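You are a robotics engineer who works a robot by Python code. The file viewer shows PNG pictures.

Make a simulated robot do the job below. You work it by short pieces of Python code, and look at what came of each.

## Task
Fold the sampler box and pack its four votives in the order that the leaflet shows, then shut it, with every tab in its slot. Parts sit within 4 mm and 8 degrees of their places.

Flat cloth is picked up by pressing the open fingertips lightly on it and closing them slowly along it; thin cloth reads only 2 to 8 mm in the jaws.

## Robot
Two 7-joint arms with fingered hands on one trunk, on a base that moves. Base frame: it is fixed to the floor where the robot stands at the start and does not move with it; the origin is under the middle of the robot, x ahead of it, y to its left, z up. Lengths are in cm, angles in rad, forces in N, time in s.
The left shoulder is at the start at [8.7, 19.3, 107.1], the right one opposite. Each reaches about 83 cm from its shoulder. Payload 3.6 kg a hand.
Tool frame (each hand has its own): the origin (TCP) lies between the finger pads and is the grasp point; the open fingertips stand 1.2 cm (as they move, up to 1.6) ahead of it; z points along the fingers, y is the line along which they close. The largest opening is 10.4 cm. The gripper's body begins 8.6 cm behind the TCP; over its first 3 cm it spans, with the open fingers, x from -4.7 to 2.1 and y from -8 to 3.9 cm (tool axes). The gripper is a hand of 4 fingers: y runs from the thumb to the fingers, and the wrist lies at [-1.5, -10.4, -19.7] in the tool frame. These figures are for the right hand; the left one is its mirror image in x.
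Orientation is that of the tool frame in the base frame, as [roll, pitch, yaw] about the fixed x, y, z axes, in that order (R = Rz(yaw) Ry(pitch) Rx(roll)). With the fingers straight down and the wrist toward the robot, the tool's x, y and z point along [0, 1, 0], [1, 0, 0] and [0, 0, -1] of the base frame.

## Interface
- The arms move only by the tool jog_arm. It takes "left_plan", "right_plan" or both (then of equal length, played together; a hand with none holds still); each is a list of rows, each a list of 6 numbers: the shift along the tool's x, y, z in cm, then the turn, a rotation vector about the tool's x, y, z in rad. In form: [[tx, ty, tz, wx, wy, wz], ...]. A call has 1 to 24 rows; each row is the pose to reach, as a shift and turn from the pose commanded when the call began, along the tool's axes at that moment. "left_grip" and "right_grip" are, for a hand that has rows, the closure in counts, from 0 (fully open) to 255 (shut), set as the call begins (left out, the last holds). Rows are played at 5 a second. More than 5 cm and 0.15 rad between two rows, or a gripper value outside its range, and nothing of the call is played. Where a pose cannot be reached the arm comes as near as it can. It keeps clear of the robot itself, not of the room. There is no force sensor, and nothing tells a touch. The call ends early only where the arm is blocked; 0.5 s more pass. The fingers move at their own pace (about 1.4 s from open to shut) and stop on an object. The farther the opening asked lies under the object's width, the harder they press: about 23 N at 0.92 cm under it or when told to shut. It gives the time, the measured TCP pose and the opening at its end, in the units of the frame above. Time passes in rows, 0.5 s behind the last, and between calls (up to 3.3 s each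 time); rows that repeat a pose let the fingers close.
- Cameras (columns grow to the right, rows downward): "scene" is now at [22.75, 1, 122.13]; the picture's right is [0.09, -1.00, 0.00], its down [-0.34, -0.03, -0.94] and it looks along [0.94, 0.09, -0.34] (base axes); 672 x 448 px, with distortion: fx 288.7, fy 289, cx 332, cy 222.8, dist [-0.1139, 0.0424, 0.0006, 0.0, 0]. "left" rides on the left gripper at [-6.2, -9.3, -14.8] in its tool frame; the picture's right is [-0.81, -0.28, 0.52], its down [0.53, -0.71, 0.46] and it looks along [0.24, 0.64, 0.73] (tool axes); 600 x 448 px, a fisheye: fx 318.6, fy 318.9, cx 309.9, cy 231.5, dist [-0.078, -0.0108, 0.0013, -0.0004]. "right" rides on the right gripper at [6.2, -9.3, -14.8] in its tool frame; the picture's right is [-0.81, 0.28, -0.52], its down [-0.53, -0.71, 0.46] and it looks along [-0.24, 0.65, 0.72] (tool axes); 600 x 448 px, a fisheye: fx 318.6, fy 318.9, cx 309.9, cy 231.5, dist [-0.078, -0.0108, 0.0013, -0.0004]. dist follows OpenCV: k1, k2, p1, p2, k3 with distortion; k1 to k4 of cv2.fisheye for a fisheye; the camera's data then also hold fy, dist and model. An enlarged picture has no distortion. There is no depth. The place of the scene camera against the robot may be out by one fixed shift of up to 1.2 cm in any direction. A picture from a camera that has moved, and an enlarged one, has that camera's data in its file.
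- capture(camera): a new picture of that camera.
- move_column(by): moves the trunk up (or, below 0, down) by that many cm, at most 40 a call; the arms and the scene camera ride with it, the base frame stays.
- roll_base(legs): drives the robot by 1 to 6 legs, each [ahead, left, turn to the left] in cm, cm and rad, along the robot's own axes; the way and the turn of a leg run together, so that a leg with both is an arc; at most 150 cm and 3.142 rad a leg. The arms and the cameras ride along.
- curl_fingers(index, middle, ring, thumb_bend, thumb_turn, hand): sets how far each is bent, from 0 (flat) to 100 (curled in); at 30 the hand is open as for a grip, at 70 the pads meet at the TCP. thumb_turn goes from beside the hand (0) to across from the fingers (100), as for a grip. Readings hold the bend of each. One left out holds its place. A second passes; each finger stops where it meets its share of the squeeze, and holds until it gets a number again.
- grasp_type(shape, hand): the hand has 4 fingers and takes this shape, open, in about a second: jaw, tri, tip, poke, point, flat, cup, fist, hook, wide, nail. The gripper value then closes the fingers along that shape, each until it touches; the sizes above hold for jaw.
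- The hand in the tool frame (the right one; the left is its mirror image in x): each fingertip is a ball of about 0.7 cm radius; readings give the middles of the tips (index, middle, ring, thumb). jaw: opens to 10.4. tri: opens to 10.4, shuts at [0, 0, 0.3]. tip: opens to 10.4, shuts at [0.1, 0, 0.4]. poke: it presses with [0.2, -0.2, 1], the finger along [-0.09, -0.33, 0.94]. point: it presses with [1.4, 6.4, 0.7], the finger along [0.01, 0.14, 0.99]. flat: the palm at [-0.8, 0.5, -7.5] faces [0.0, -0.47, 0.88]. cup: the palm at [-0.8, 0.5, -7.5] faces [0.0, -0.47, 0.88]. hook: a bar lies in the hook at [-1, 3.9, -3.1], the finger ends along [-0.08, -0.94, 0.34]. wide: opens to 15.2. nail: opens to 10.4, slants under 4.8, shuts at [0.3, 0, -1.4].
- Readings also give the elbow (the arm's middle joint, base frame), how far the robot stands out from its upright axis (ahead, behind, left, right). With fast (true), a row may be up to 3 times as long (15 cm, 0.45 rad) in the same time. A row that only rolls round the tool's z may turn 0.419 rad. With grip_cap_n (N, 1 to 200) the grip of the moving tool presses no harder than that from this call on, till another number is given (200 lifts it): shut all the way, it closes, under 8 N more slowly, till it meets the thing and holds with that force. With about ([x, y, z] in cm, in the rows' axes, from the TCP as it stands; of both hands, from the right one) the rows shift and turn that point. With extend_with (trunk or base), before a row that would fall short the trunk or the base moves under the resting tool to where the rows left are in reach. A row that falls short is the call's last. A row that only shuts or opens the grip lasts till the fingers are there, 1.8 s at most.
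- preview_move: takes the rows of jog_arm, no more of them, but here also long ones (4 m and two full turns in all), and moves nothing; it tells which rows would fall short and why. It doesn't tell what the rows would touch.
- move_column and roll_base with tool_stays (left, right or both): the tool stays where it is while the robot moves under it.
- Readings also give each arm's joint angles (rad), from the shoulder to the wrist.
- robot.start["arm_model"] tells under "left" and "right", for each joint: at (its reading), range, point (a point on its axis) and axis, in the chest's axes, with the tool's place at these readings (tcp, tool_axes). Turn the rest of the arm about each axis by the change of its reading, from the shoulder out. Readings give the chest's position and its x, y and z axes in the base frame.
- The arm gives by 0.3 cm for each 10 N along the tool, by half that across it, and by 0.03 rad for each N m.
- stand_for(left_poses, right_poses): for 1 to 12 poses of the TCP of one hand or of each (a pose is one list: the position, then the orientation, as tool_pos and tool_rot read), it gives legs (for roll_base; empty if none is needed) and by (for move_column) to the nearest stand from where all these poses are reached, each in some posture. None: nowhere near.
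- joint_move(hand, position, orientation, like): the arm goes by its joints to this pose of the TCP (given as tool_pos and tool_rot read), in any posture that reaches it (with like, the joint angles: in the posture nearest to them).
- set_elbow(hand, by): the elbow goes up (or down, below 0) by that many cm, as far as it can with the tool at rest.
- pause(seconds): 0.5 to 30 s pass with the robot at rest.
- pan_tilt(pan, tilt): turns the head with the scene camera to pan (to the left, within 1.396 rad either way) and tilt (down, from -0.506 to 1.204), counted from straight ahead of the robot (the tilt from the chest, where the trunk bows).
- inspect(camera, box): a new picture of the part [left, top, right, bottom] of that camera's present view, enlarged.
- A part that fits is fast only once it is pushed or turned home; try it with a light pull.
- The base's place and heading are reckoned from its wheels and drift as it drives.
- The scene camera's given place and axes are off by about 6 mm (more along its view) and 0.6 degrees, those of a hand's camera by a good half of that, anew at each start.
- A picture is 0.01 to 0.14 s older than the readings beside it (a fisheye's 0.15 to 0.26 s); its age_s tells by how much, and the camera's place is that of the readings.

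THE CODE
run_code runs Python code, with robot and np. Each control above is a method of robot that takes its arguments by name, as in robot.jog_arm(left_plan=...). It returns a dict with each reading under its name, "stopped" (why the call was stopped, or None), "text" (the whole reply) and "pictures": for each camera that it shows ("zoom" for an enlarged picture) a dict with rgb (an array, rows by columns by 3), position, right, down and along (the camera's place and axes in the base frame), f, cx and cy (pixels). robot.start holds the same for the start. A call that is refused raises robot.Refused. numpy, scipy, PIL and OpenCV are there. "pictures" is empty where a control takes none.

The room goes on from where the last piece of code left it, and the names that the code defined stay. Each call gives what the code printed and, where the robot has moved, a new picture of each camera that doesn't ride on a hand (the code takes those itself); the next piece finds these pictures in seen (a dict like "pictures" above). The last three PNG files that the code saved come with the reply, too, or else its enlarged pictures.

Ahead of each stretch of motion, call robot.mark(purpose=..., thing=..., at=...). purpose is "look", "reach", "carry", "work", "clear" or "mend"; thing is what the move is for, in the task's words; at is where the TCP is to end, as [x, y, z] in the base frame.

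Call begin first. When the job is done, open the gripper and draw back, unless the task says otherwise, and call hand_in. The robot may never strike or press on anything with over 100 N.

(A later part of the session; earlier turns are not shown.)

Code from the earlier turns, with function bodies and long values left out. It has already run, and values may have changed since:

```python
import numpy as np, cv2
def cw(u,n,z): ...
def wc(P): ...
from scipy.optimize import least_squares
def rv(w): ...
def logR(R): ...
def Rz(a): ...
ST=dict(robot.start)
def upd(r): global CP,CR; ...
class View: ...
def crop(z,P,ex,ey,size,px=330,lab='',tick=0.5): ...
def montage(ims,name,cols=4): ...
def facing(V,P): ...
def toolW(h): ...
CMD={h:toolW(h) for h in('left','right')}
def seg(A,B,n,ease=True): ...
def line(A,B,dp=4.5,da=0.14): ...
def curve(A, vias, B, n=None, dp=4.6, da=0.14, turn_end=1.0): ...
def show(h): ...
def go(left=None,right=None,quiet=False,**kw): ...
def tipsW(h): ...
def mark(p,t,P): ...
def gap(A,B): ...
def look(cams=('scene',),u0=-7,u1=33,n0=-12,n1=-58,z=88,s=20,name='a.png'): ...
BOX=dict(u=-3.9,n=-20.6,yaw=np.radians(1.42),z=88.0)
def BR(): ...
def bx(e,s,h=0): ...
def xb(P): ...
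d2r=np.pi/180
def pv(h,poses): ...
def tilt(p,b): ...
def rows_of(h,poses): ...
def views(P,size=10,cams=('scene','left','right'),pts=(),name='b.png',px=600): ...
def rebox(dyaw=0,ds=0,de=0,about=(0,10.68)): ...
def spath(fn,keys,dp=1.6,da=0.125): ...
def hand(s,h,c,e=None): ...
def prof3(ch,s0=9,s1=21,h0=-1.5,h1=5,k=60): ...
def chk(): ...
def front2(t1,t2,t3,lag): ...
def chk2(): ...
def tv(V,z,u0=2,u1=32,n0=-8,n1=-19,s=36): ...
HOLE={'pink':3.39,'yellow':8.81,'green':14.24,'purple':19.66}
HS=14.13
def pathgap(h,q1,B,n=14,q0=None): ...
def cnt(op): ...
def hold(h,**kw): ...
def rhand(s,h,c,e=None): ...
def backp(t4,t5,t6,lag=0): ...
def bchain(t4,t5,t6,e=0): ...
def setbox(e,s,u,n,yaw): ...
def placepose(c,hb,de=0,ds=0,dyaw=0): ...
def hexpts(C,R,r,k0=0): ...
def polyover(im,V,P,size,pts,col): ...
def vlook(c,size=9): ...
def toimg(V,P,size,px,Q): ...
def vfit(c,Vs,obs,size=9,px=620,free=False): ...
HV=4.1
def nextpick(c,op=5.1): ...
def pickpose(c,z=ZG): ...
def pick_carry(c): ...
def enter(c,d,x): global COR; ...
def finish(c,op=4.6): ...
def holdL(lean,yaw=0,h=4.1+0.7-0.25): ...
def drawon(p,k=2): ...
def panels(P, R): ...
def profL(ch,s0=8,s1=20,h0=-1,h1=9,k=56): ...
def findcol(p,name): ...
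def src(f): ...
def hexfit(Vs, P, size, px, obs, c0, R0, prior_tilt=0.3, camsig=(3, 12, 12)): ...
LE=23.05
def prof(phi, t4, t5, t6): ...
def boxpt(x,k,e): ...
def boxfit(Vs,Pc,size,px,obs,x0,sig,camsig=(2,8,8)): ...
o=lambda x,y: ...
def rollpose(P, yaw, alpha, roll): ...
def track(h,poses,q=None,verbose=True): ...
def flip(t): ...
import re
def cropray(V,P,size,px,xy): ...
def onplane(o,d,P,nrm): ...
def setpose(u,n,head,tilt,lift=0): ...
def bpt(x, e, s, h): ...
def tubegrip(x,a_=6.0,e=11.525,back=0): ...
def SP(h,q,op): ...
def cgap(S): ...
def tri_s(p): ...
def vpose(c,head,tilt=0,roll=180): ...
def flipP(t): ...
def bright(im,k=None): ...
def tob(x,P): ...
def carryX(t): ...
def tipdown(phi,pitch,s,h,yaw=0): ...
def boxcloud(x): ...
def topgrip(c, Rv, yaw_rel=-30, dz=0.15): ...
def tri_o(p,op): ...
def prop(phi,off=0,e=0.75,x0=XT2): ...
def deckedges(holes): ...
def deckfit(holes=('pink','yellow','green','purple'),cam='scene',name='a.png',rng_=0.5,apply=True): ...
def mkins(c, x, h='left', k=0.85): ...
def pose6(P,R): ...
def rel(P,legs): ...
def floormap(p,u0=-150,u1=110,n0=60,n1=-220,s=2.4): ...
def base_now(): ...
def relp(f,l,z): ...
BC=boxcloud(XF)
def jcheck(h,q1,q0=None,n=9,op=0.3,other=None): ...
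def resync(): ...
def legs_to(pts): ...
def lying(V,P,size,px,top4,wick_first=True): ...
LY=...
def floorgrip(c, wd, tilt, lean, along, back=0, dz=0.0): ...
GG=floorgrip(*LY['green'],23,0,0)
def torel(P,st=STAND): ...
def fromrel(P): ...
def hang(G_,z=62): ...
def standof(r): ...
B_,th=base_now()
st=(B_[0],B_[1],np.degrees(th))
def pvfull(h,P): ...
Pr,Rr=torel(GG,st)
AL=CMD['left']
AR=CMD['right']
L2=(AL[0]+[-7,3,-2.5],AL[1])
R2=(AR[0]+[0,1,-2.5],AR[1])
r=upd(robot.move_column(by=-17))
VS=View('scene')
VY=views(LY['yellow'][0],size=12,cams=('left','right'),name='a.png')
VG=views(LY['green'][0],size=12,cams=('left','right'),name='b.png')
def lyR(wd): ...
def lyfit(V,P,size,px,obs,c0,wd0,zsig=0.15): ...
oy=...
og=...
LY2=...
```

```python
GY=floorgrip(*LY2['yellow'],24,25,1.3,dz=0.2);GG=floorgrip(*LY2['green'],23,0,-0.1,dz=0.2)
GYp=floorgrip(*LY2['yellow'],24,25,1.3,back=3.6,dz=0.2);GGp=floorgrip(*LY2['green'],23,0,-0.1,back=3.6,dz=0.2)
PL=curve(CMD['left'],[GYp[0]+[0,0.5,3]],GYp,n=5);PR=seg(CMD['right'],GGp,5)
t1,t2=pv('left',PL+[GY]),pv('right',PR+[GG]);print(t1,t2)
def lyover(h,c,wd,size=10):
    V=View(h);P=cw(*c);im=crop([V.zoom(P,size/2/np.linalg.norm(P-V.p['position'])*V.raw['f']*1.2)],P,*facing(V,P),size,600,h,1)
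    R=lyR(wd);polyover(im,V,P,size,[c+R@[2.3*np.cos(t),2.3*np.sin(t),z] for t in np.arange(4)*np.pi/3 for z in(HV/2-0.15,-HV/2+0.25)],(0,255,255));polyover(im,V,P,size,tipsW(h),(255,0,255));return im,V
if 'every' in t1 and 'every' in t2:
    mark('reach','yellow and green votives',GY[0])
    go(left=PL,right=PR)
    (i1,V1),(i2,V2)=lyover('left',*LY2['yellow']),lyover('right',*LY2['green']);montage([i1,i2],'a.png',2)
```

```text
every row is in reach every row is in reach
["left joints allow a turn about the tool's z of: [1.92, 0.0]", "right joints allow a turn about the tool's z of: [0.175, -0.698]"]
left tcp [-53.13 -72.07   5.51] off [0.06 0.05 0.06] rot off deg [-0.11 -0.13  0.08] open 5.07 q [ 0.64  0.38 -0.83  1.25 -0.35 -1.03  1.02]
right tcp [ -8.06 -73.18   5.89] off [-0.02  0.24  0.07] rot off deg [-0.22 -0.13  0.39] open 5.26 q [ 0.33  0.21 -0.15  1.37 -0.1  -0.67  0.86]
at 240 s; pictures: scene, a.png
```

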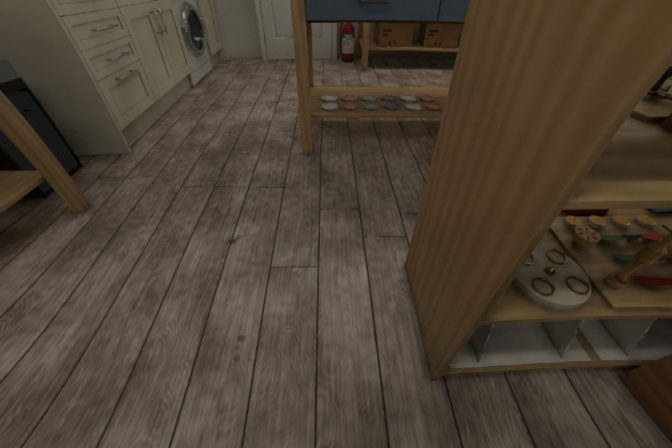

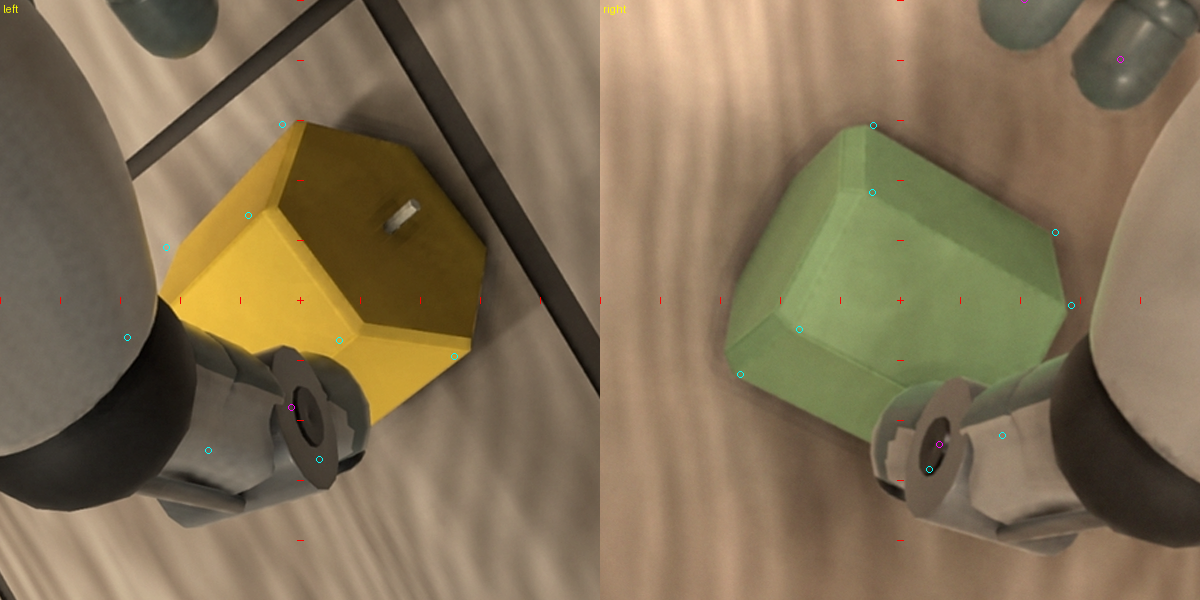

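```python
go(left=seg(CMD['left'],GY,4),right=seg(CMD['right'],GG,4));print(tipsW('left')[[0,3]],tipsW('right')[[0,1,3]],ST['left_fingertips'],ST['right_fingertips'])
r=upd(robot.jog_arm(left_plan=[[0]*6],right_plan=[[0]*6],left_grip=255,right_grip=255,grip_cap_n=10));show('left');show('right');print(ST['left_fingertips'],ST['right_fingertips'])
(i1,V1),(i2,V2)=lyover('left',*LY2['yellow']),lyover('right',*LY2['green']);montage([i1,i2],'a.png',2)
```

```text
["left joints allow a turn about the tool's z of: [1.047, 0.0]", "right joints allow a turn about the tool's z of: [0.175, -1.396]"]
left tcp [-54.35 -73.62   2.62] off [0.15 0.03 0.15] rot off deg [-0.   -0.08  0.16] open 5.01 q [ 0.65  0.34 -0.84  1.07 -0.41 -0.9   1.09]
right tcp [ -8.67 -74.42   2.68] off [0.1  0.2  0.17] rot off deg [-0.22 -0.13  0.39] open 5.26 q [ 0.39  0.19 -0.2   1.17 -0.18 -0.55  0.95]
[[-55.06 -70.85   1.04]
 [-54.04 -76.86   3.73]] [[ -7.92 -71.41   0.95]
 [ -6.4  -72.32   1.03]
 [-10.38 -77.31   3.81]] [[0.14, 3.24, 0.38], [0.84, -0.42, -4.73], [2.5, -0.75, -5.59], [0.03, -3.42, 0.36]] [[0.92, 3.41, 0.42], [-0.85, 3.38, 0.35], [-2.5, -0.71, -5.56], [-0.02, -3.53, 0.28]]
left tcp [-54.35 -73.65   2.57] off [0.15 0.   0.1 ] rot off deg [-0.11 -0.07  0.14] open 3.45 q [ 0.65  0.34 -0.84  1.06 -0.4  -0.9   1.09]
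right tcp [ -8.71 -74.41   2.7 ] off [0.06 0.21 0.19] rot off deg [-0.22 -0.13  0.39] open 3.38 q [ 0.39  0.19 -0.2   1.17 -0.18 -0.55  0.95]
[[0.01, 2.27, 0.38], [0.84, -0.39, -5.27], [2.48, -0.67, -6.08], [0.02, -2.61, 0.31]] [[0.94, 2.38, 0.46], [-0.88, 2.4, 0.37], [-2.54, -0.7, -6.05], [-0.05, -2.69, 0.31]]
at 242 s; pictures: scene, a.png
```

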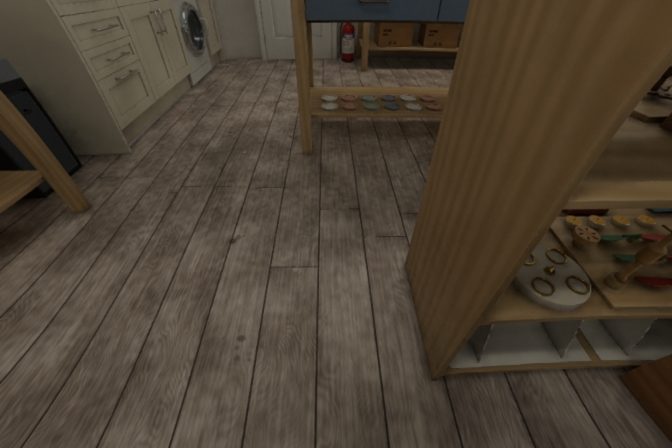

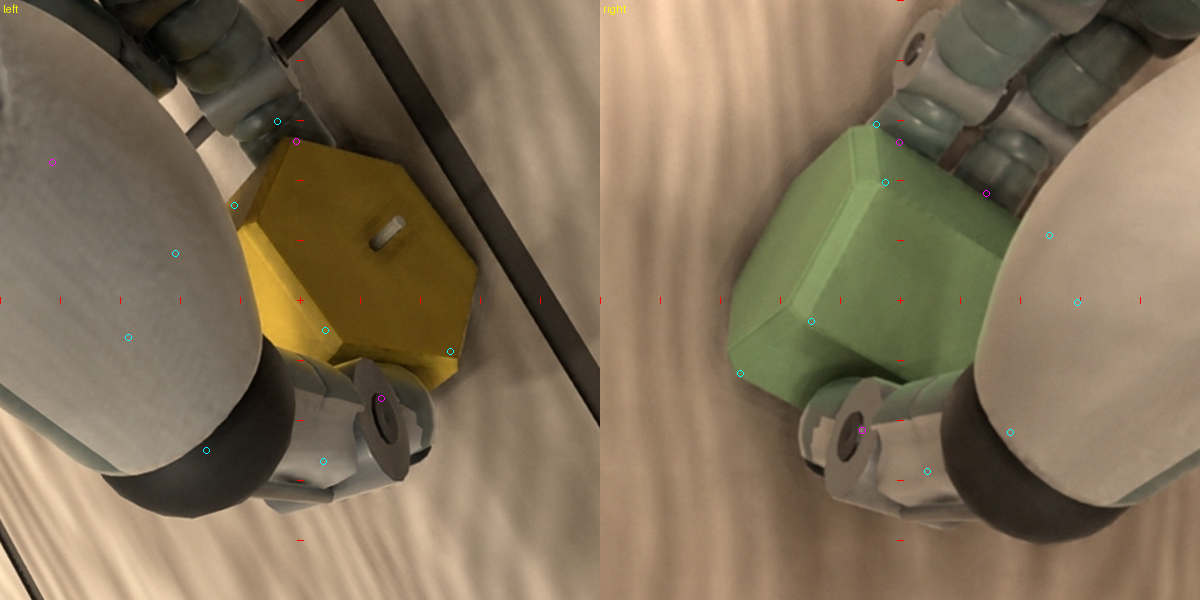

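```python
def inhand(h,c,Rv):
    P,R=CMD[h];return dict(c=R.T@(c-P),R=R.T@Rv)
IY=inhand('left',LY2['yellow'][0]+GY[1]@[0,-0.22,0],lyR(LY2['yellow'][1]));IG=inhand('right',LY2['green'][0]+GG[1]@[0,-0.05,0],lyR(LY2['green'][1]));print(IY,IG)
AL=CMD['left'];AR=CMD['right']
L2=(np.array([-59.5,-70,12.]),AL[1]);R2=(np.array([-7.2,-74.3,12.]),AR[1])
mark('carry','yellow and green votives',[10,-31.5,93])
go(left=curve(AL,[AL[0]+[0,0,6]],L2,n=6),right=seg(AR,R2,6))
def inview(h,I,size=10):
    P,R=toolW(h);c=P+R@I['c'];Rv=R@I['R'];V=View(h);Pb=cw(*c);im=crop([V.zoom(Pb,size/2/np.linalg.norm(Pb-V.p['position'])*V.raw['f']*1.2)],Pb,*facing(V,Pb),size,600,h,1)
    polyover(im,V,Pb,size,[c+Rv@[2.3*np.cos(t),2.3*np.sin(t),z] for t in np.arange(6)*np.pi/3 for z in(HV/2-0.15,-HV/2+0.25)],(0,255,255));return im
ims=[inview('left',IY),inview('right',IG)]
if ST['left_opening']>3 and ST['right_opening']>3:
    r=upd(robot.move_column(by=40));resync();print([l for l in r['text'].split('\n') if 'hand' in l])
    r=upd(robot.move_column(by=round(ST['trunk travel left (down, up)'][1]-3.6,1)));resync();print([l for l in r['text'].split('\n') if 'hand' in l])
    ims+=[inview('left',IY),inview('right',IG)];show('left');show('right')
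montage(ims,'a.png',2)
```

```text
{'c': array([ 1.1 , -0.2 ,  1.08]), 'R': array([[ 0.17,  0.39, -0.91],
       [ 0.91, -0.41,  0.  ],
       [-0.37, -0.83, -0.42]])} {'c': array([-0.1 , -0.03,  0.55]), 'R': array([[-0.  , -0.  , -1.  ],
       [ 0.92, -0.39, -0.  ],
       [-0.39, -0.92,  0.  ]])}
["left joints allow a turn about the tool's z of: [2.618, -0.524]", "right joints allow a turn about the tool's z of: [0.349, -0.873]"]
left tcp [-59.46 -69.89  12.15] off [0.04 0.11 0.15] rot off deg [-0.06 -0.19  0.18] open 3.41 q [ 0.57  0.64 -0.75  1.6  -0.17 -1.14  0.9 ]
right tcp [ -7.1  -74.02  11.94] off [ 0.1   0.28 -0.06] rot off deg [-0.22 -0.13  0.39] open 3.36 q [ 0.18  0.33 -0.17  1.7  -0.06 -0.84  0.93]
base [-31. -99.   0.] 90.1 chest [-30.8 -93.8 118. ] out [36.7, 26.0, 36.6, 30.7] trunk [-40.4, 13.2]
[]
base [-31. -99.   0.] 90.1 chest [-30.7 -97.8 128.3] out [36.7, 26.0, 32.3, 30.7] trunk [-50.0, 3.6]
[]
left tcp [-59.44 -70.14  61.42] off [0. 0. 0.] rot off deg [0. 0. 0.] open 3.4 q [ 0.18  0.21 -0.24  1.28 -0.27 -1.06  0.31]
right tcp [ -7.22 -74.11  61.41] off [0. 0. 0.] rot off deg [0. 0. 0.] open 3.48 q [-0.02  0.04  0.1   1.48 -0.05 -0.98  0.5 ]
at 251 s; pictures: scene, a.png
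```

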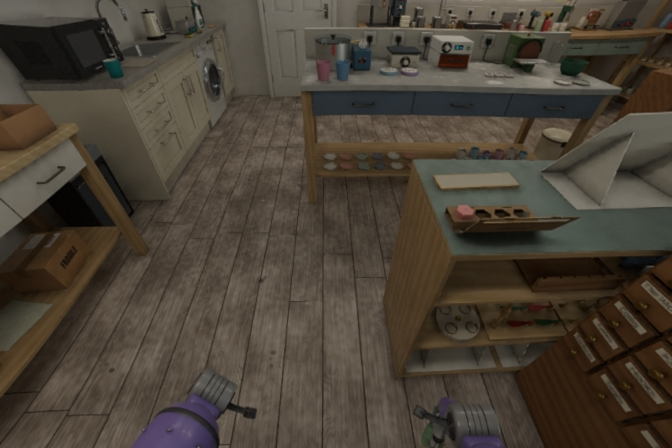

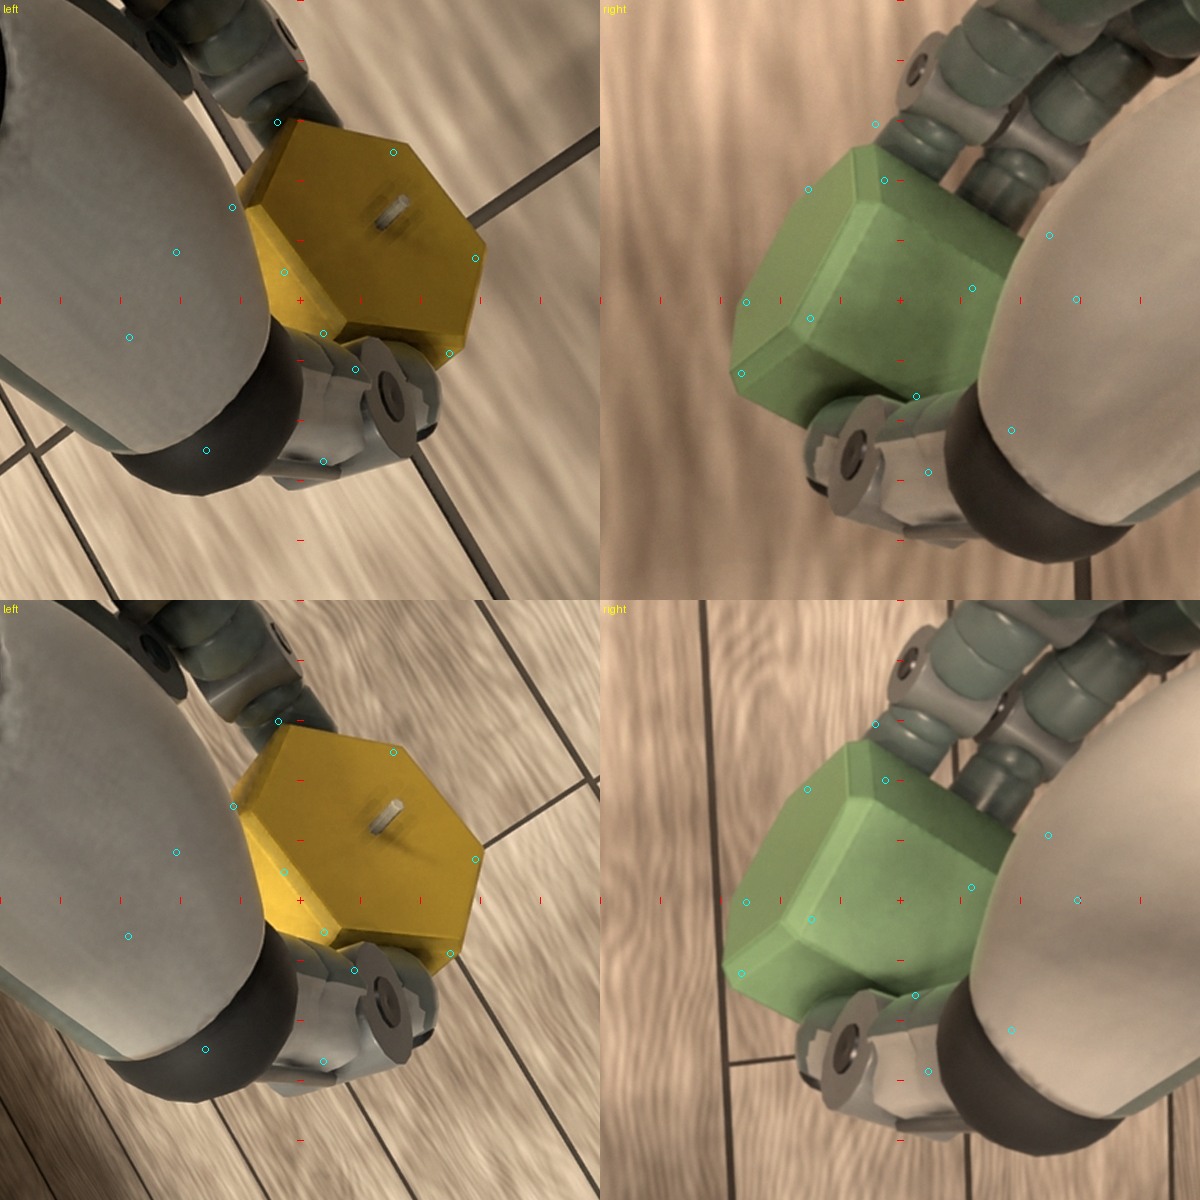

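```python
HOME=(-42,-34.6,0)
def vhand(I,c,head):
    # tool pose that holds the votive upright at centre c with a corner direction 'head' (deg); picks the 60-degree step whose hand heading is nearest to head
    best=min((Rz((head+60*k)*d2r)@I['R'].T for k in range(6)),key=lambda R:-(R[0,2]*np.cos(head*d2r)+R[1,2]*np.sin(head*d2r)));return np.array(c,float)-best@I['c'],best
def here(P): return fromrel(torel(P,HOME))
YT=vhand(IY,[-7,-18,97],-60);print(YT)
AL=CMD['left'];T=here(YT);PL=curve(AL,[AL[0]+Rz(np.pi/2)@[8,0,15]],T);ql=track('left',PL);print(len(PL),pv('left',PL))
q=ql[-1]
for P in (vhand(IY,bx(HOLE['yellow'],HS,5.2),-60),vhand(IY,bx(HOLE['yellow'],HS,2.1),-60)):
    q=track('left',line(T,here(P)),q)[-1];T=here(P)
for hd in (0,-20):
    GT=vhand(IG,[-6,-47,98],hd);AR=CMD['right'];PR=curve(AR,[AR[0]+Rz(np.pi/2)@[10,0,15]],here(GT));qr=track('right',PR);print(len(PR),pv('right',PR));
    track('right',line(here(GT),here(vhand(IG,[2.5,-25,98.5],hd))),qr[-1])
```

```text
(array([ -7.14, -17.46,  98.46]), array([[-0.25,  0.81,  0.53],
       [ 0.34,  0.59, -0.73],
       [-0.91,  0.  , -0.42]]))
max err 0.0 min margin 0.08 max step 0.12 end q [-0.42  0.34  0.14  2.43  0.51 -0.52  1.14]
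16 every row is in reach
max err 0.0 min margin 0.11 max step 0.13 end q [ 0.29  0.22 -0.41  1.9  -0.13 -0.64  1.66]
max err 0.0 min margin 0.61 max step 0.1 end q [ 0.27  0.21 -0.41  1.81 -0.18 -0.54  1.69]
max err 0.0 min margin 0.3 max step 0.25 end q [ 0.38  1.19 -1.18  2.21 -1.84 -0.58  0.89]
Traceback (most recent call last):
  File "code158", line 12, in <module>
    GT=vhand(IG,[-6,-47,98],hd);AR=CMD['right'];PR=curve(AR,[AR[0]+Rz(np.pi/2)@[10,0,15]],here(GT));qr=track('right',PR);print(len(PR),pv('right',PR));
                                                                                                                                       ~~^^^^^^^^^^^^
  File "code34", line 3, in pv
    t=robot.preview_move(**{h+'_plan':rows_of(h,poses)})['text'].split('\n')[0]
      ~~~~~~~~~~~~~~~~~~^^^^^^^^^^^^^^^^^^^^^^^^^^^^^^^^
Refused: the rows must be a list of 1 to 24 entries
at 251 s; pictures: scene
```

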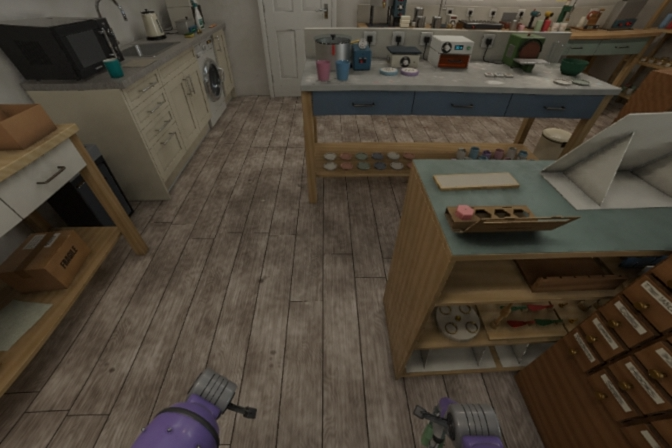

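```python
def pvn(h,P):
    k=-(-len(P)//24);return pv(h,P[::-1][::k][::-1])
for hd in (0,-20):
    GT=vhand(IG,[-6,-47,98],hd);AR=CMD['right'];PR=curve(AR,[AR[0]+Rz(np.pi/2)@[10,0,15]],here(GT));qr=track('right',PR);P3=line(here(GT),here(vhand(IG,[2.5,-25,98.5],hd)));print(len(PR),pvn('right',PR+P3),GT[1].round(2))
    track('right',P3,qr[-1]);print(np.array(qr)[::4])
```

```text
max err 0.0 min margin 0.3 max step 0.25 end q [ 0.38  1.19 -1.18  2.21 -1.84 -0.58  0.89]
25 every row is in reach [[ 0.   -0.12  0.99]
 [-0.    0.99  0.12]
 [-1.   -0.    0.  ]]
max err 0.0 min margin 0.3 max step 0.26 end q [ 0.6   0.42 -1.17  1.91 -0.93 -0.44 -0.19]
[[-0.04  0.24 -0.15  1.51 -0.03 -0.97  0.74]
 [-0.04  0.46 -0.46  1.7  -0.28 -0.96  0.98]
 [-0.08  0.56 -0.61  1.85 -0.68 -0.92  0.99]
 [-0.08  0.7  -0.74  1.95 -1.11 -0.86  0.98]
 [ 0.01  0.89 -0.9   2.04 -1.46 -0.8   0.96]
 [ 0.18  1.07 -1.05  2.13 -1.69 -0.71  0.91]
 [ 0.38  1.19 -1.18  2.21 -1.84 -0.58  0.89]]
max err 0.0 min margin 0.23 max step 0.25 end q [ 0.09  0.92 -0.95  2.28 -1.44 -0.73  0.26]
23 every row is in reach [[ 0.    0.22  0.97]
 [-0.    0.97 -0.22]
 [-1.   -0.    0.  ]]
max err 0.0 min margin 0.25 max step 0.14 end q [ 0.5   0.19 -1.17  1.83 -1.11 -0.81 -0.24]
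[[-0.03  0.24 -0.15  1.51 -0.03 -0.98  0.75]
 [-0.01  0.44 -0.48  1.7  -0.3  -1.05  0.97]
 [-0.05  0.48 -0.61  1.87 -0.7  -1.07  0.87]
 [-0.08  0.55 -0.71  1.99 -1.09 -1.    0.69]
 [-0.05  0.7  -0.83  2.11 -1.34 -0.9   0.53]
 [ 0.05  0.86 -0.92  2.23 -1.44 -0.79  0.34]]
at 251 s; pictures: scene
```

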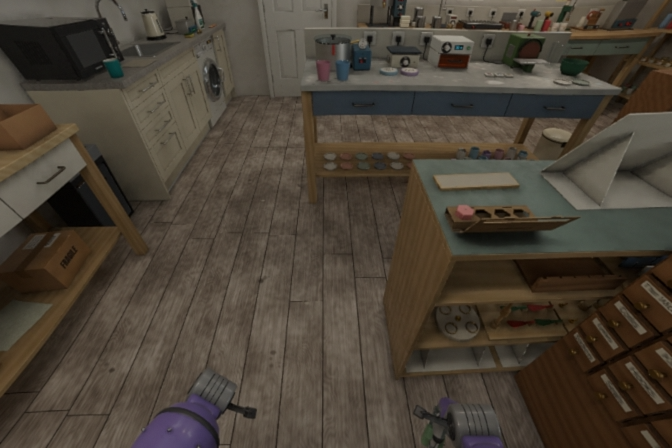

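```python
GT=vhand(IG,[-7,-47,98],-12);AR=CMD['right'];PR=curve(AR,[AR[0]+Rz(np.pi/2)@[10,0,15]],here(GT),n=24);qr=track('right',PR)
YT=vhand(IY,[-6,-19,97],-60);AL=CMD['left'];PL=curve(AL,[AL[0]+Rz(np.pi/2)@[8,0,15]],here(YT),n=24);ql=track('left',PL)
print(max(np.linalg.norm(logR(p[1].T@q[1])) for p,q in zip(PR,PR[1:])),min(gap(SP('left',a_,0.35),SP('right',b_,0.35))[0] for a_,b_ in zip(ql,qr)))
def drivegap(S,pts):
    B_,th=base_now();loc=np.c_[(S[:,:3]-B_)@Rz(th),S[:,3]];x=B_.copy();h=th;g=[]
    for l in legs_to(pts):
        for i in range(10):
            x=x+Rz(h+l[2]/20)@[l[0]/10,l[1]/10,0];h+=l[2]/10;Sx=np.c_[loc[:,:3]@Rz(h).T+x,loc[:,3]];g.append((cgap(Sx),gap(Sx,BC)[0],round(53-(Sx[:,0]+Sx[:,3]).max(),1)))
    return np.array(g).min(0)
WAY=[(-46,-62,30),HOME];g=drivegap(np.vstack([SP('left',ql[-1],0.35),SP('right',qr[-1],0.35)]),WAY);print(g)
t1,t2=pv('left',PL),pv('right',PR);print(t1,t2)
if g.min()>4 and 'every' in t1 and 'every' in t2:
    go(left=PL,right=PR)
    r=upd(robot.roll_base(legs=legs_to(WAY)));resync()
    r=upd(robot.pan_tilt(pan=0.05,tilt=1.05))
    look(('scene',),u0=-8,u1=30,n0=-18,n1=-48,z=90.53,s=24,name='b.png')
```

```text
max err 0.0 min margin 0.23 max step 0.25 end q [ 0.15  1.05 -1.02  2.28 -1.57 -0.68  0.47]
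max err 0.0 min margin 0.09 max step 0.09 end q [-0.37  0.37  0.08  2.42  0.4  -0.54  1.25]
0.1352956420065206 19.4
[ 7.1  7.  36.7]
every row is in reach every row is in reach
["left joints allow a turn about the tool's z of: [5.061, -0.349]", "right joints allow a turn about the tool's z of: [2.967, 0.0]"]
left tcp [-47.19 -63.11  98.72] off [-0.05  0.02  0.26] rot off deg [ 0.45  0.14 -0.  ] open 3.36 q [-0.35  0.21  0.16  2.43  0.59 -0.62  0.96]
right tcp [-18.87 -64.47  98.1 ] off [-0.19  0.02  0.2 ] rot off deg [ 0.31 -0.24  0.02] open 3.45 q [-0.22  0.82 -0.54  2.29 -1.74 -0.34  0.5 ]
base [-41.8 -34.9   0. ] 0.7 chest [-40.4 -34.7 128.2] out [39.3, 26.0, 33.9, 48.6] trunk [-50.0, 3.7]
at 264 s; pictures: scene, b.png
```

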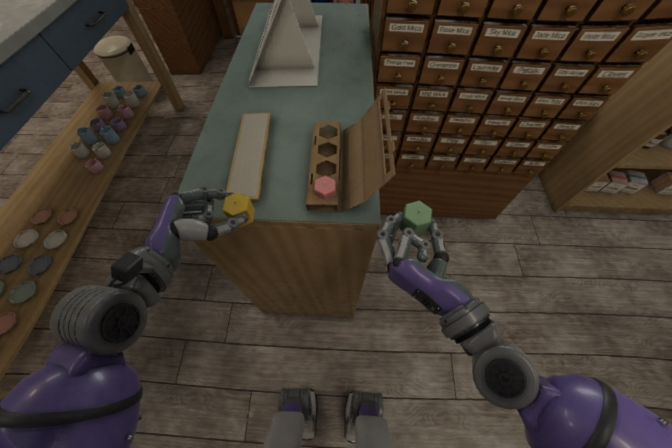

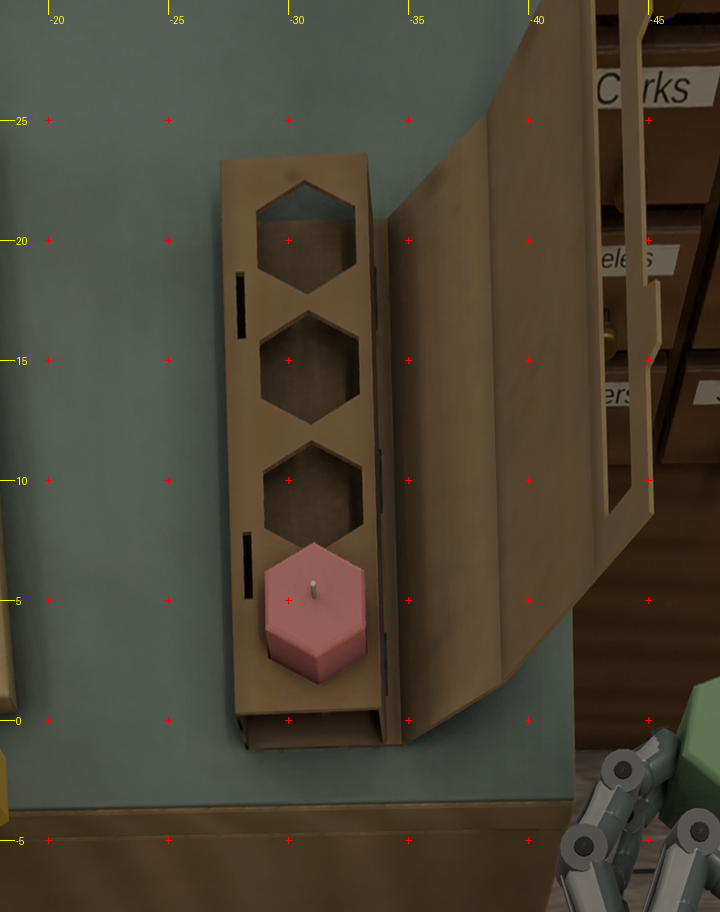

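```python
setbox(14.24,HS,14.7,-30.9,1.7);deckfit(holes=('yellow','green','purple'))
def boxobst(done):
    XF=np.r_[bx(0,17.53,-0.085),np.degrees(BOX['yaw']),0,45,19,0];C=[boxcloud(XF)]
    C.append([np.r_[bx(e,s,2.33),0.1] for e in np.linspace(0,LE,24) for s in (11.2,11.8)])
    for c in done:
        C.append([np.r_[bx(HOLE[c]+r_*np.cos(t),HS+r_*np.sin(t),h),0.1] for t in np.arange(12)*np.pi/6 for r_ in(2.1,1.2) for h in(3,4.0)]+[np.r_[bx(HOLE[c],HS,4.7),0.1]])
    return np.vstack(C)
def fine(h,P,R,op,shape='tip'):
    s=1 if h=='right' else -1;y=op/2+0.75
    F=lambda x:[(x,y,0.38,0.72),(x,y+0.7,-0.2,0.75),(x*1.1,y+1.45,-0.78,0.85),(x*1.2,y+2.0,-2.1,0.85),(x*1.3+0.2,y+2.6,-3.5,0.9),(x*1.3+0.4,4,-6,1.0)]
    L=[(0,-y,0.3,0.72),(0,-y-0.35,-0.8,0.75),(0,-y-0.75,-1.92,0.88),(0,-y-1.3,-3.3,0.9),(0,-y-1.6,-5.5,1.5),(0,-5.5,-10,2.5),(-1.2,0,-9.5,3.5),(-1.3,-3.5,-12,3.8),(-1.5,-7,-15.3,4),(6.2,-9.3,-15.5,2.6),(-1.5,-10.4,-19.7,4.5),(-2.7,2.0,-3.6,0.95),(-2.6,-0.6,-4.5,0.9),(-2.9,3,-7.5,1.3),(1,2.5,-8,1.3)]
    L+=F(0)+[(-1,2,-3,0.95),(-0.9,-0.5,-3.8,0.9)] if shape=='tip' else F(0.93)+F(-0.93)
    L=np.array(L,float);L[:,0]*=s;return np.c_[P+L[:,:3]@R.T,L[:,3]]
BO=boxobst(['pink']);by=np.degrees(BOX['yaw'])
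for hd in(-60,0):
  for op in (3.9,4.7):
    P=vhand(IY,bx(HOLE['yellow'],HS,2.05+0.12),hd+by);S=fine('left',*P,op);print(hd,op,gap(S,BO),cgap(S),xb(S[[0,15],:3]))
```

```text
shift [-0.    0.   -0.18] yaw 1.520944920954218 e0 front [  0.37 -27.84  88.12]
-60 3.9 (np.float64(-0.5), 2, 915) 1.9 [[ 6.64 15.4   3.5 ]
 [11.05 12.29  3.47]]
-60 4.7 (np.float64(-0.6), 1, 917) 1.9 [[ 6.32 15.64  3.5 ]
 [11.38 12.05  3.47]]
0 3.9 (np.float64(-0.7), 12, 926) 1.9 [[ 8.83 16.64  3.5 ]
 [ 8.33 11.27  3.47]]
0 4.7 (np.float64(-0.7), 12, 926) 1.9 [[ 8.87 17.04  3.5 ]
 [ 8.29 10.87  3.47]]
at 264 s; pictures: a.png
```

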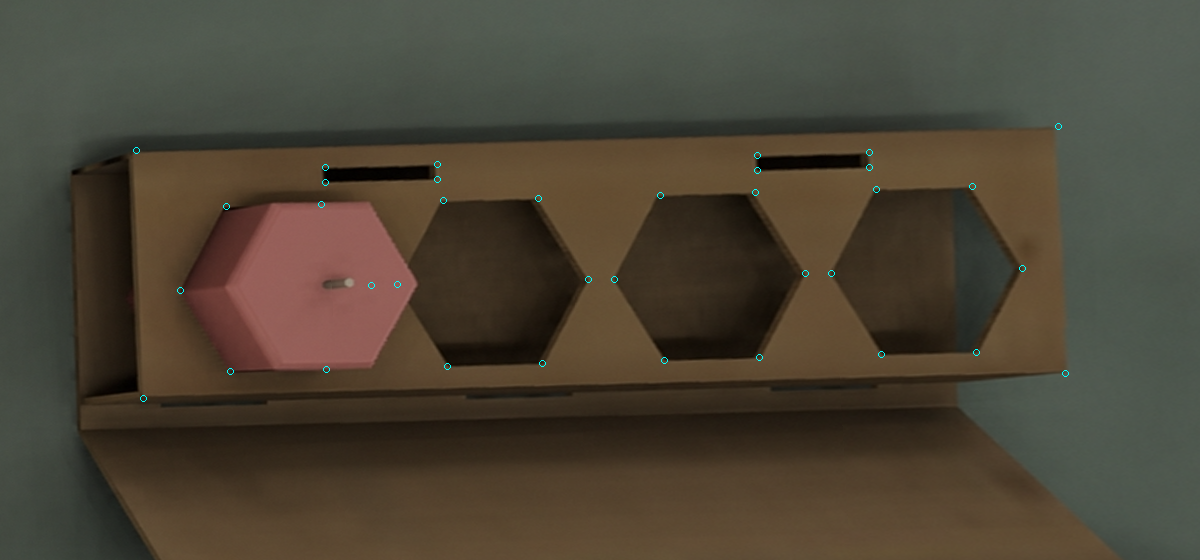

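```python
for hb in(0.8,1.0,1.2):
    P=vhand(IY,bx(HOLE['yellow'],HS,2.05+hb),-60+by);print(hb,[gap(fine('left',*P,op),BO) for op in(3.9,4.6)])
HvY=vhand(IY,bx(HOLE['yellow'],HS,2.05+3.3),-60+by);AL=CMD['left']
PL=curve(AL,[HvY[0]+[-3,4,5],HvY[0]+[0,0,3]],HvY,dp=3.5);ql=track('left',PL);t1=pv('left',PL);print(t1)
Br=SP('right',np.array(ST['right_joint angles']),0.35);g=min(gap(SP('left',q,0.35),Br)[0] for q in ql);print(g,min(gap(fine('left',*p,3.9),BO)[0] for p in PL))
def vlook2(c,h,I,size=9):
    Pc,Rc=CMD[h];cc=Pc+Rc@I['c'];Rv=Rc@I['R'];bot=cc-Rv[:,2]*HV/2;P=cw(*((bot+bx(HOLE[c],HS,2.41))/2+[0,0,0.8]));ims=[];Vs=[]
    for cam in('scene','left','right'):
        V=View(cam);Vs.append(V)
        im=crop([V.zoom(P,max(56 if cam=='scene' else 45,size/2/np.linalg.norm(P-V.p['position'])*V.raw['f']*(1.55 if cam=='scene' else 1.15)))],P,*facing(V,P),size,620,cam,1)
        polyover(im,V,P,size,hexpts(bx(HOLE[c],HS,2.41),BR(),2.385),(0,255,255))
        polyover(im,V,P,size,hexpts(cc+Rv[:,2]*(HV/2-0.15),Rv,2.3)+hexpts(bot+Rv[:,2]*0.2,Rv,2.3),(255,255,0));ims.append(im)
    montage(ims,'b.png',3);return Vs
if g>3 and 'every' in t1:
    mark('carry','yellow votive',HvY[0]-[0,0,2.2])
    go(left=PL);print(ST['left_fingertips']);Vs=vlook2('yellow','left',IY)
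```

```text
0.8 [(np.float64(0.1), 1, 917), (np.float64(-0.1), 1, 917)]
1.0 [(np.float64(0.2), 1, 917), (np.float64(0.1), 1, 917)]
1.2 [(np.float64(0.4), 1, 917), (np.float64(0.2), 1, 917)]
max err 0.0 min margin 0.12 max step 0.19 end q [ 0.28  0.24 -0.44  1.93 -0.19 -0.66  1.73]
every row is in reach
11.3 2.2
["left joints allow a turn about the tool's z of: [5.411, -2.443]"]
left tcp [  9.05 -30.74  95.07] off [-0.06 -0.22  0.14] rot off deg [-0.12  0.02  0.  ] open 3.34 q [ 0.26  0.21 -0.42  1.94 -0.18 -0.66  1.68]
[[0.13, 2.44, 0.42], [0.93, -0.27, -5.79], [2.46, -0.52, -6.51], [0.14, -2.64, 0.3]]
at 267 s; pictures: scene, b.png
```

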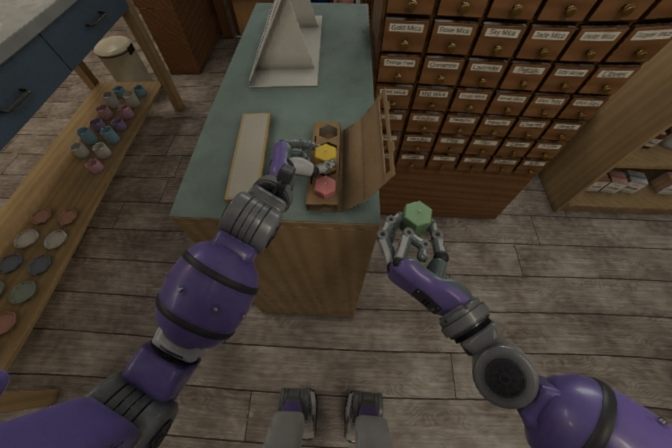

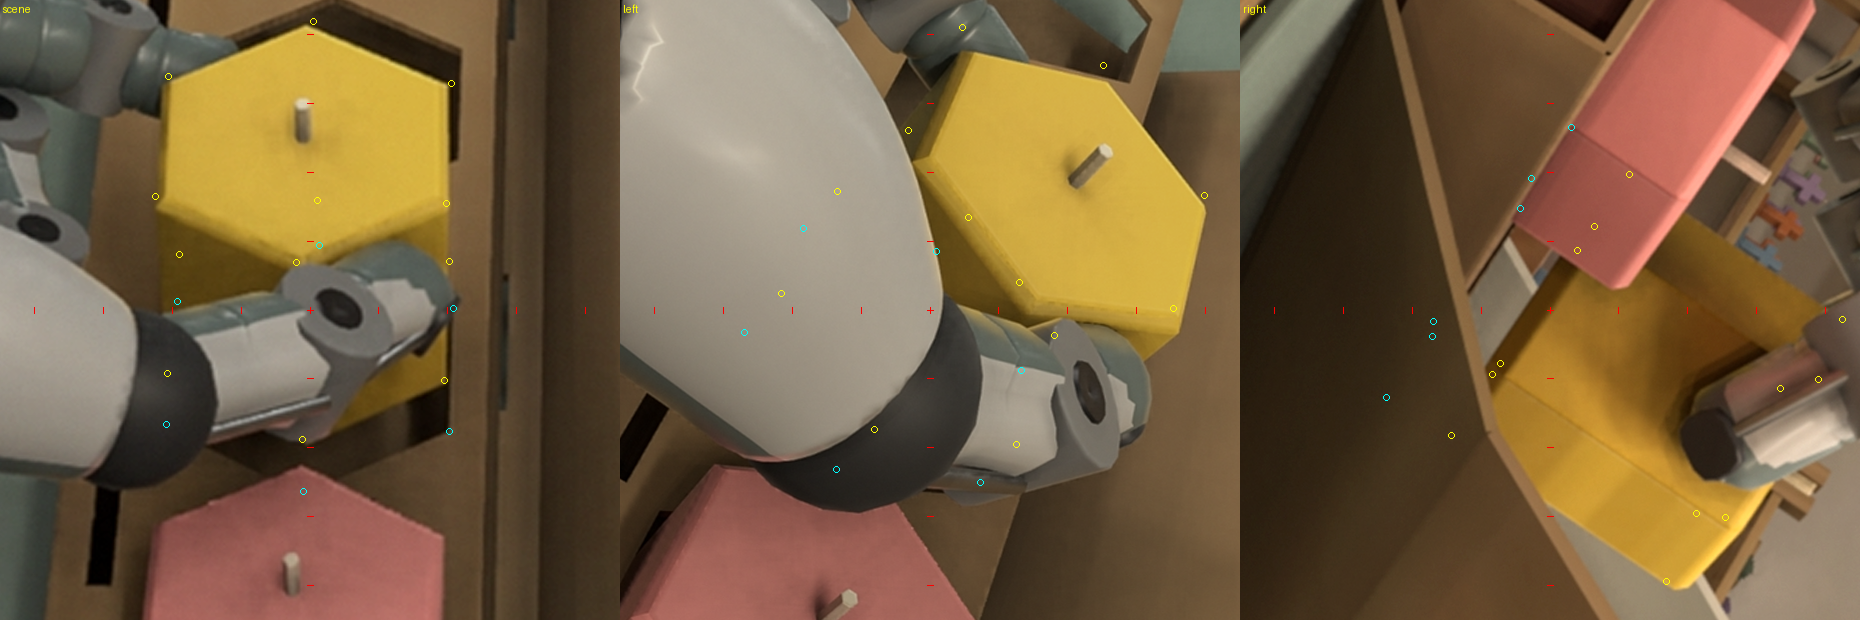

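```python
def vfit2(c,h,I,Vs,obs,done=(),size=9,px=620):
    Pc,Rc=CMD[h];cc=Pc+Rc@I['c'];Rv0=Rc@I['R'];bot=cc-Rv0[:,2]*HV/2;P=cw(*((bot+bx(HOLE[c],HS,2.41))/2+[0,0,0.8]))
    def model(x):
        R=rv(x[3:6])@Rv0;B_=bot+x[:3];T=B_+R[:,2]*HV;Rb=BR()@Rz(x[8]);hp=lambda k,z:bx(HOLE[k]+x[6],HS+x[7],z)
        return dict(h=sum([hexpts(hp(k,2.41),Rb,2.385)[:6] for k in HOLE],[]),b=hexpts(B_+R[:,2]*0.2,R,2.3)[:6],t=hexpts(T-R[:,2]*0.15,R,2.3)[:6],T=hexpts(T,R,2.17)[:6],w=[T],
          pt=sum([hexpts(hp(k,HV-0.15),Rb,2.3)[:6] for k in done],[]),pw=[hp(k,HV) for k in done]),R,B_
    x=np.zeros(15)
    for it in range(2):
        m0=model(x)[0];idx=[int(np.argmin(np.linalg.norm(toimg(Vs[i],P,size,px,m0[k])+x[9+2*i:11+2*i]-xy,axis=1))) for i,k,xy in obs]
        def f(x):
            m=model(x)[0];r=[(toimg(Vs[i],P,size,px,[m[k][j]])[0]+x[9+2*i:11+2*i]-xy)/(4 if k[0]=='p' else 2) for (i,k,xy),j in zip(obs,idx)]
            return np.concatenate(r+[x[9:11]/3,x[11:]/14,x[6:8]/0.08,[x[8]/0.005],x[3:6]/0.1])
        s=least_squares(f,x,loss='soft_l1');x=s.x
    m,R,B_=model(x);d=xb(B_)-[HOLE[c]+x[6],HS+x[7],0];Rn=min((BR()@Rz(x[8]+k*np.pi/3) for k in range(6)),key=lambda Q:np.linalg.norm(logR(Q@R.T)));w=logR(R@Rn.T)
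    print('cost',round(s.cost,1),'bottom vs hole (e,s), h',d,'tilt/yaw deg',np.degrees(w),'hole shift',x[6:8],'cam',x[9:]);print(np.round(s.fun[:2*len(obs)]*2).reshape(-1,2).T)
    D=rv(-0.9*w)
    return lambda hb,de=0,ds=0:(bx(HOLE[c]+x[6]+de,HS+x[7]+ds,hb)+D@(Pc-B_),D@Rc)
obs=[(0,'T',(166,84)),(0,'T',(308,25)),(0,'T',(446,85)),(0,'t',(449,216)),(0,'t',(158,208)),(0,'b',(446,383)),(0,'w',(303,140)),(0,'h',(449,432)),(0,'h',(461,49)),(0,'h',(459,159)),(0,'pw',(291,592)),
(1,'t',(343,50)),(1,'t',(294,161)),(1,'t',(417,313)),(1,'t',(559,333)),(1,'T',(585,208)),(1,'T',(488,83)),(1,'w',(455,183)),(1,'h',(531,20)),(1,'h',(512,81)),
(2,'t',(492,527)),(2,'t',(438,590)),(2,'b',(263,380)),(2,'pt',(437,199)),(2,'pt',(378,288)),(2,'pw',(485,152))]
INS=vfit2('yellow','left',IY,Vs,obs,done=['pink'])
```

```text
cost 25.0 bottom vs hole (e,s), h [-0.1  -0.    3.27] tilt/yaw deg [ 0.5  -0.83  1.7 ] hole shift [-0.02  0.1 ] cam [-8.27 -1.58 -0.69  8.44 11.9   7.93]
[[  7.   0.  -4.   2.   1.  -0.   3.  -1.  -0.  -2.  -1.  -0.  -2. -11.  -0.   1.   0.   0.   4.   1.   0.  -2.   4.   0.  -2.  -1.]
 [ -1.   3.  -0.  -4.   2.   2.   1.  -1.  -0.  -0.  -2.   0.  -1.   0.   0.  -1.  -1.  -1.   2.   5.   1.  -0.   0.  -1.  -0.  -3.]]
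at 267 s; pictures: none, as the robot has not moved
```

```python
go(left=seg(CMD['left'],INS(2.75),2)+seg(INS(2.75),INS(1.45),4));print(ST['left_fingertips'])
Vs=vlook2('yellow','left',IY)
```

```text
["left joints allow a turn about the tool's z of: [5.411, -2.618]"]
left tcp [  9.23 -30.53  92.99] off [-0.05 -0.04 -0.11] rot off deg [-0.07 -0.03  0.11] open 3.34 q [ 0.27  0.23 -0.42  1.88 -0.14 -0.6   1.68]
[[0.13, 2.44, 0.42], [0.93, -0.27, -5.79], [2.46, -0.52, -6.51], [0.14, -2.64, 0.3]]
at 268 s; pictures: scene, b.png
```

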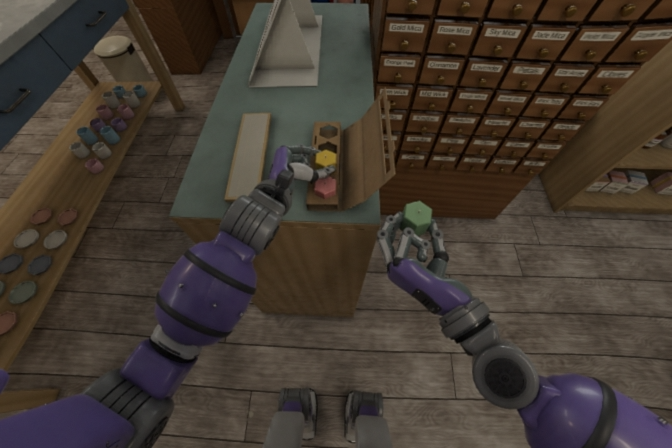

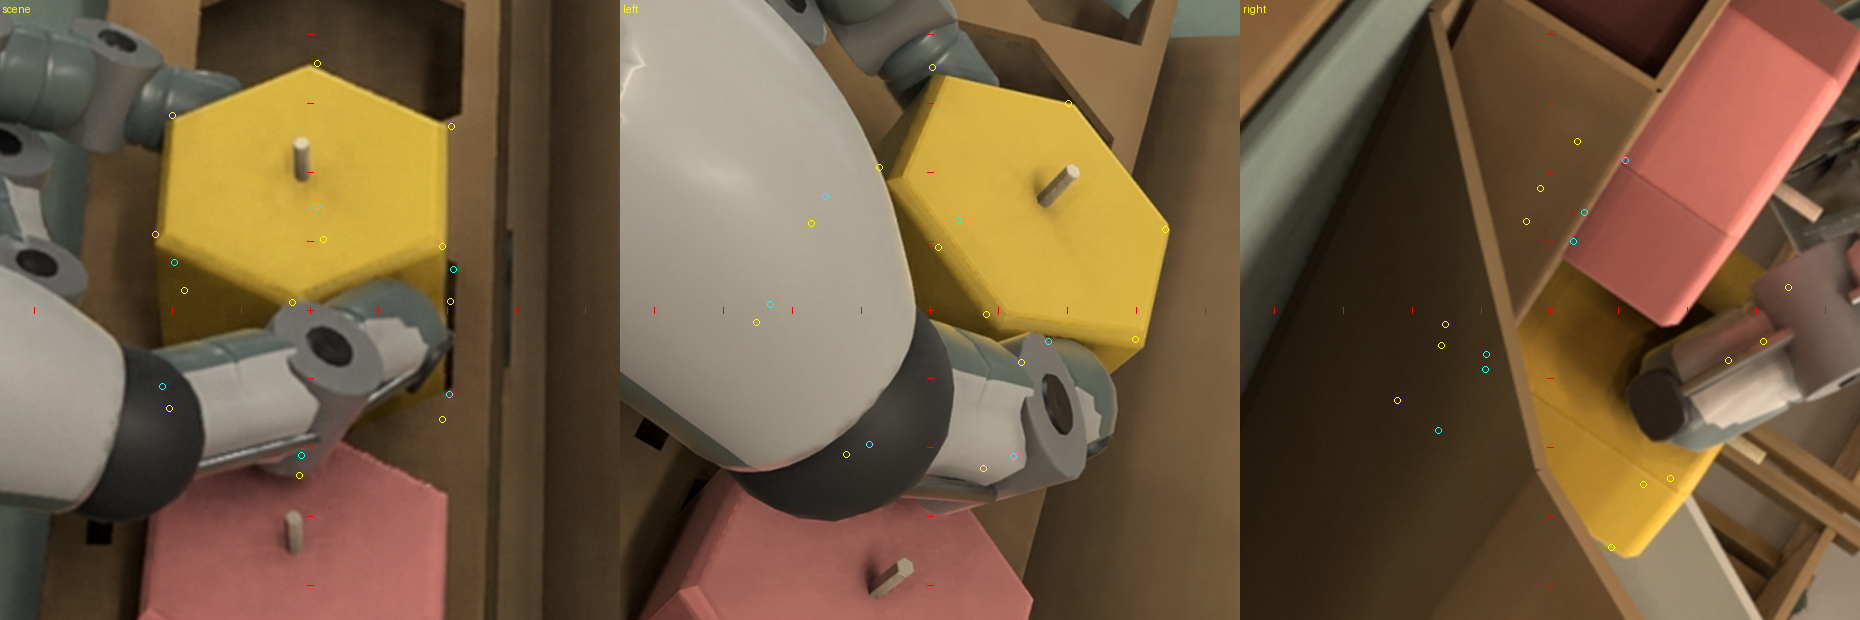

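```python
go(left=[INS(1.15)])
mark('clear','yellow votive',INS(1.15)[0]+[-1,3,5])
hold('left',left_grip=cnt(4.8))
A=CMD['left'];up=(A[0]+[0,0,2.2],A[1]);u2=(up[0]-A[1]@[0,0,4]+[0,0,1.5],A[1])
go(left=seg(A,up,2)+seg(up,u2,2))
Vs=views(bx(7,HS,3),size=12)
```

```text
["left joints allow a turn about the tool's z of: [5.411, -2.618]"]
left tcp [  9.14 -30.67  92.82] off [-0.14 -0.18  0.02] rot off deg [-0.07 -0.03  0.11] open 3.34 q [ 0.27  0.23 -0.42  1.87 -0.14 -0.59  1.68]
left tcp [  9.14 -30.67  92.85] off [-0.14 -0.18  0.05] rot off deg [-0.07 -0.03  0.11] open 4.83 q [ 0.27  0.23 -0.42  1.87 -0.14 -0.59  1.68]
[[0.02, 3.11, 0.33], [0.93, -0.52, -4.79], [2.43, -0.72, -5.64], [0.0, -3.25, 0.28]] 270.0
["left joints allow a turn about the tool's z of: [5.585, -2.094]"]
left tcp [  7.   -27.64  98.15] off [-0.18 -0.09 -0.04] rot off deg [-0.1   0.11  0.25] open 4.78 q [ 0.24  0.35 -0.39  2.11 -0.04 -0.76  1.69]
at 271 s; pictures: scene, b.png
```

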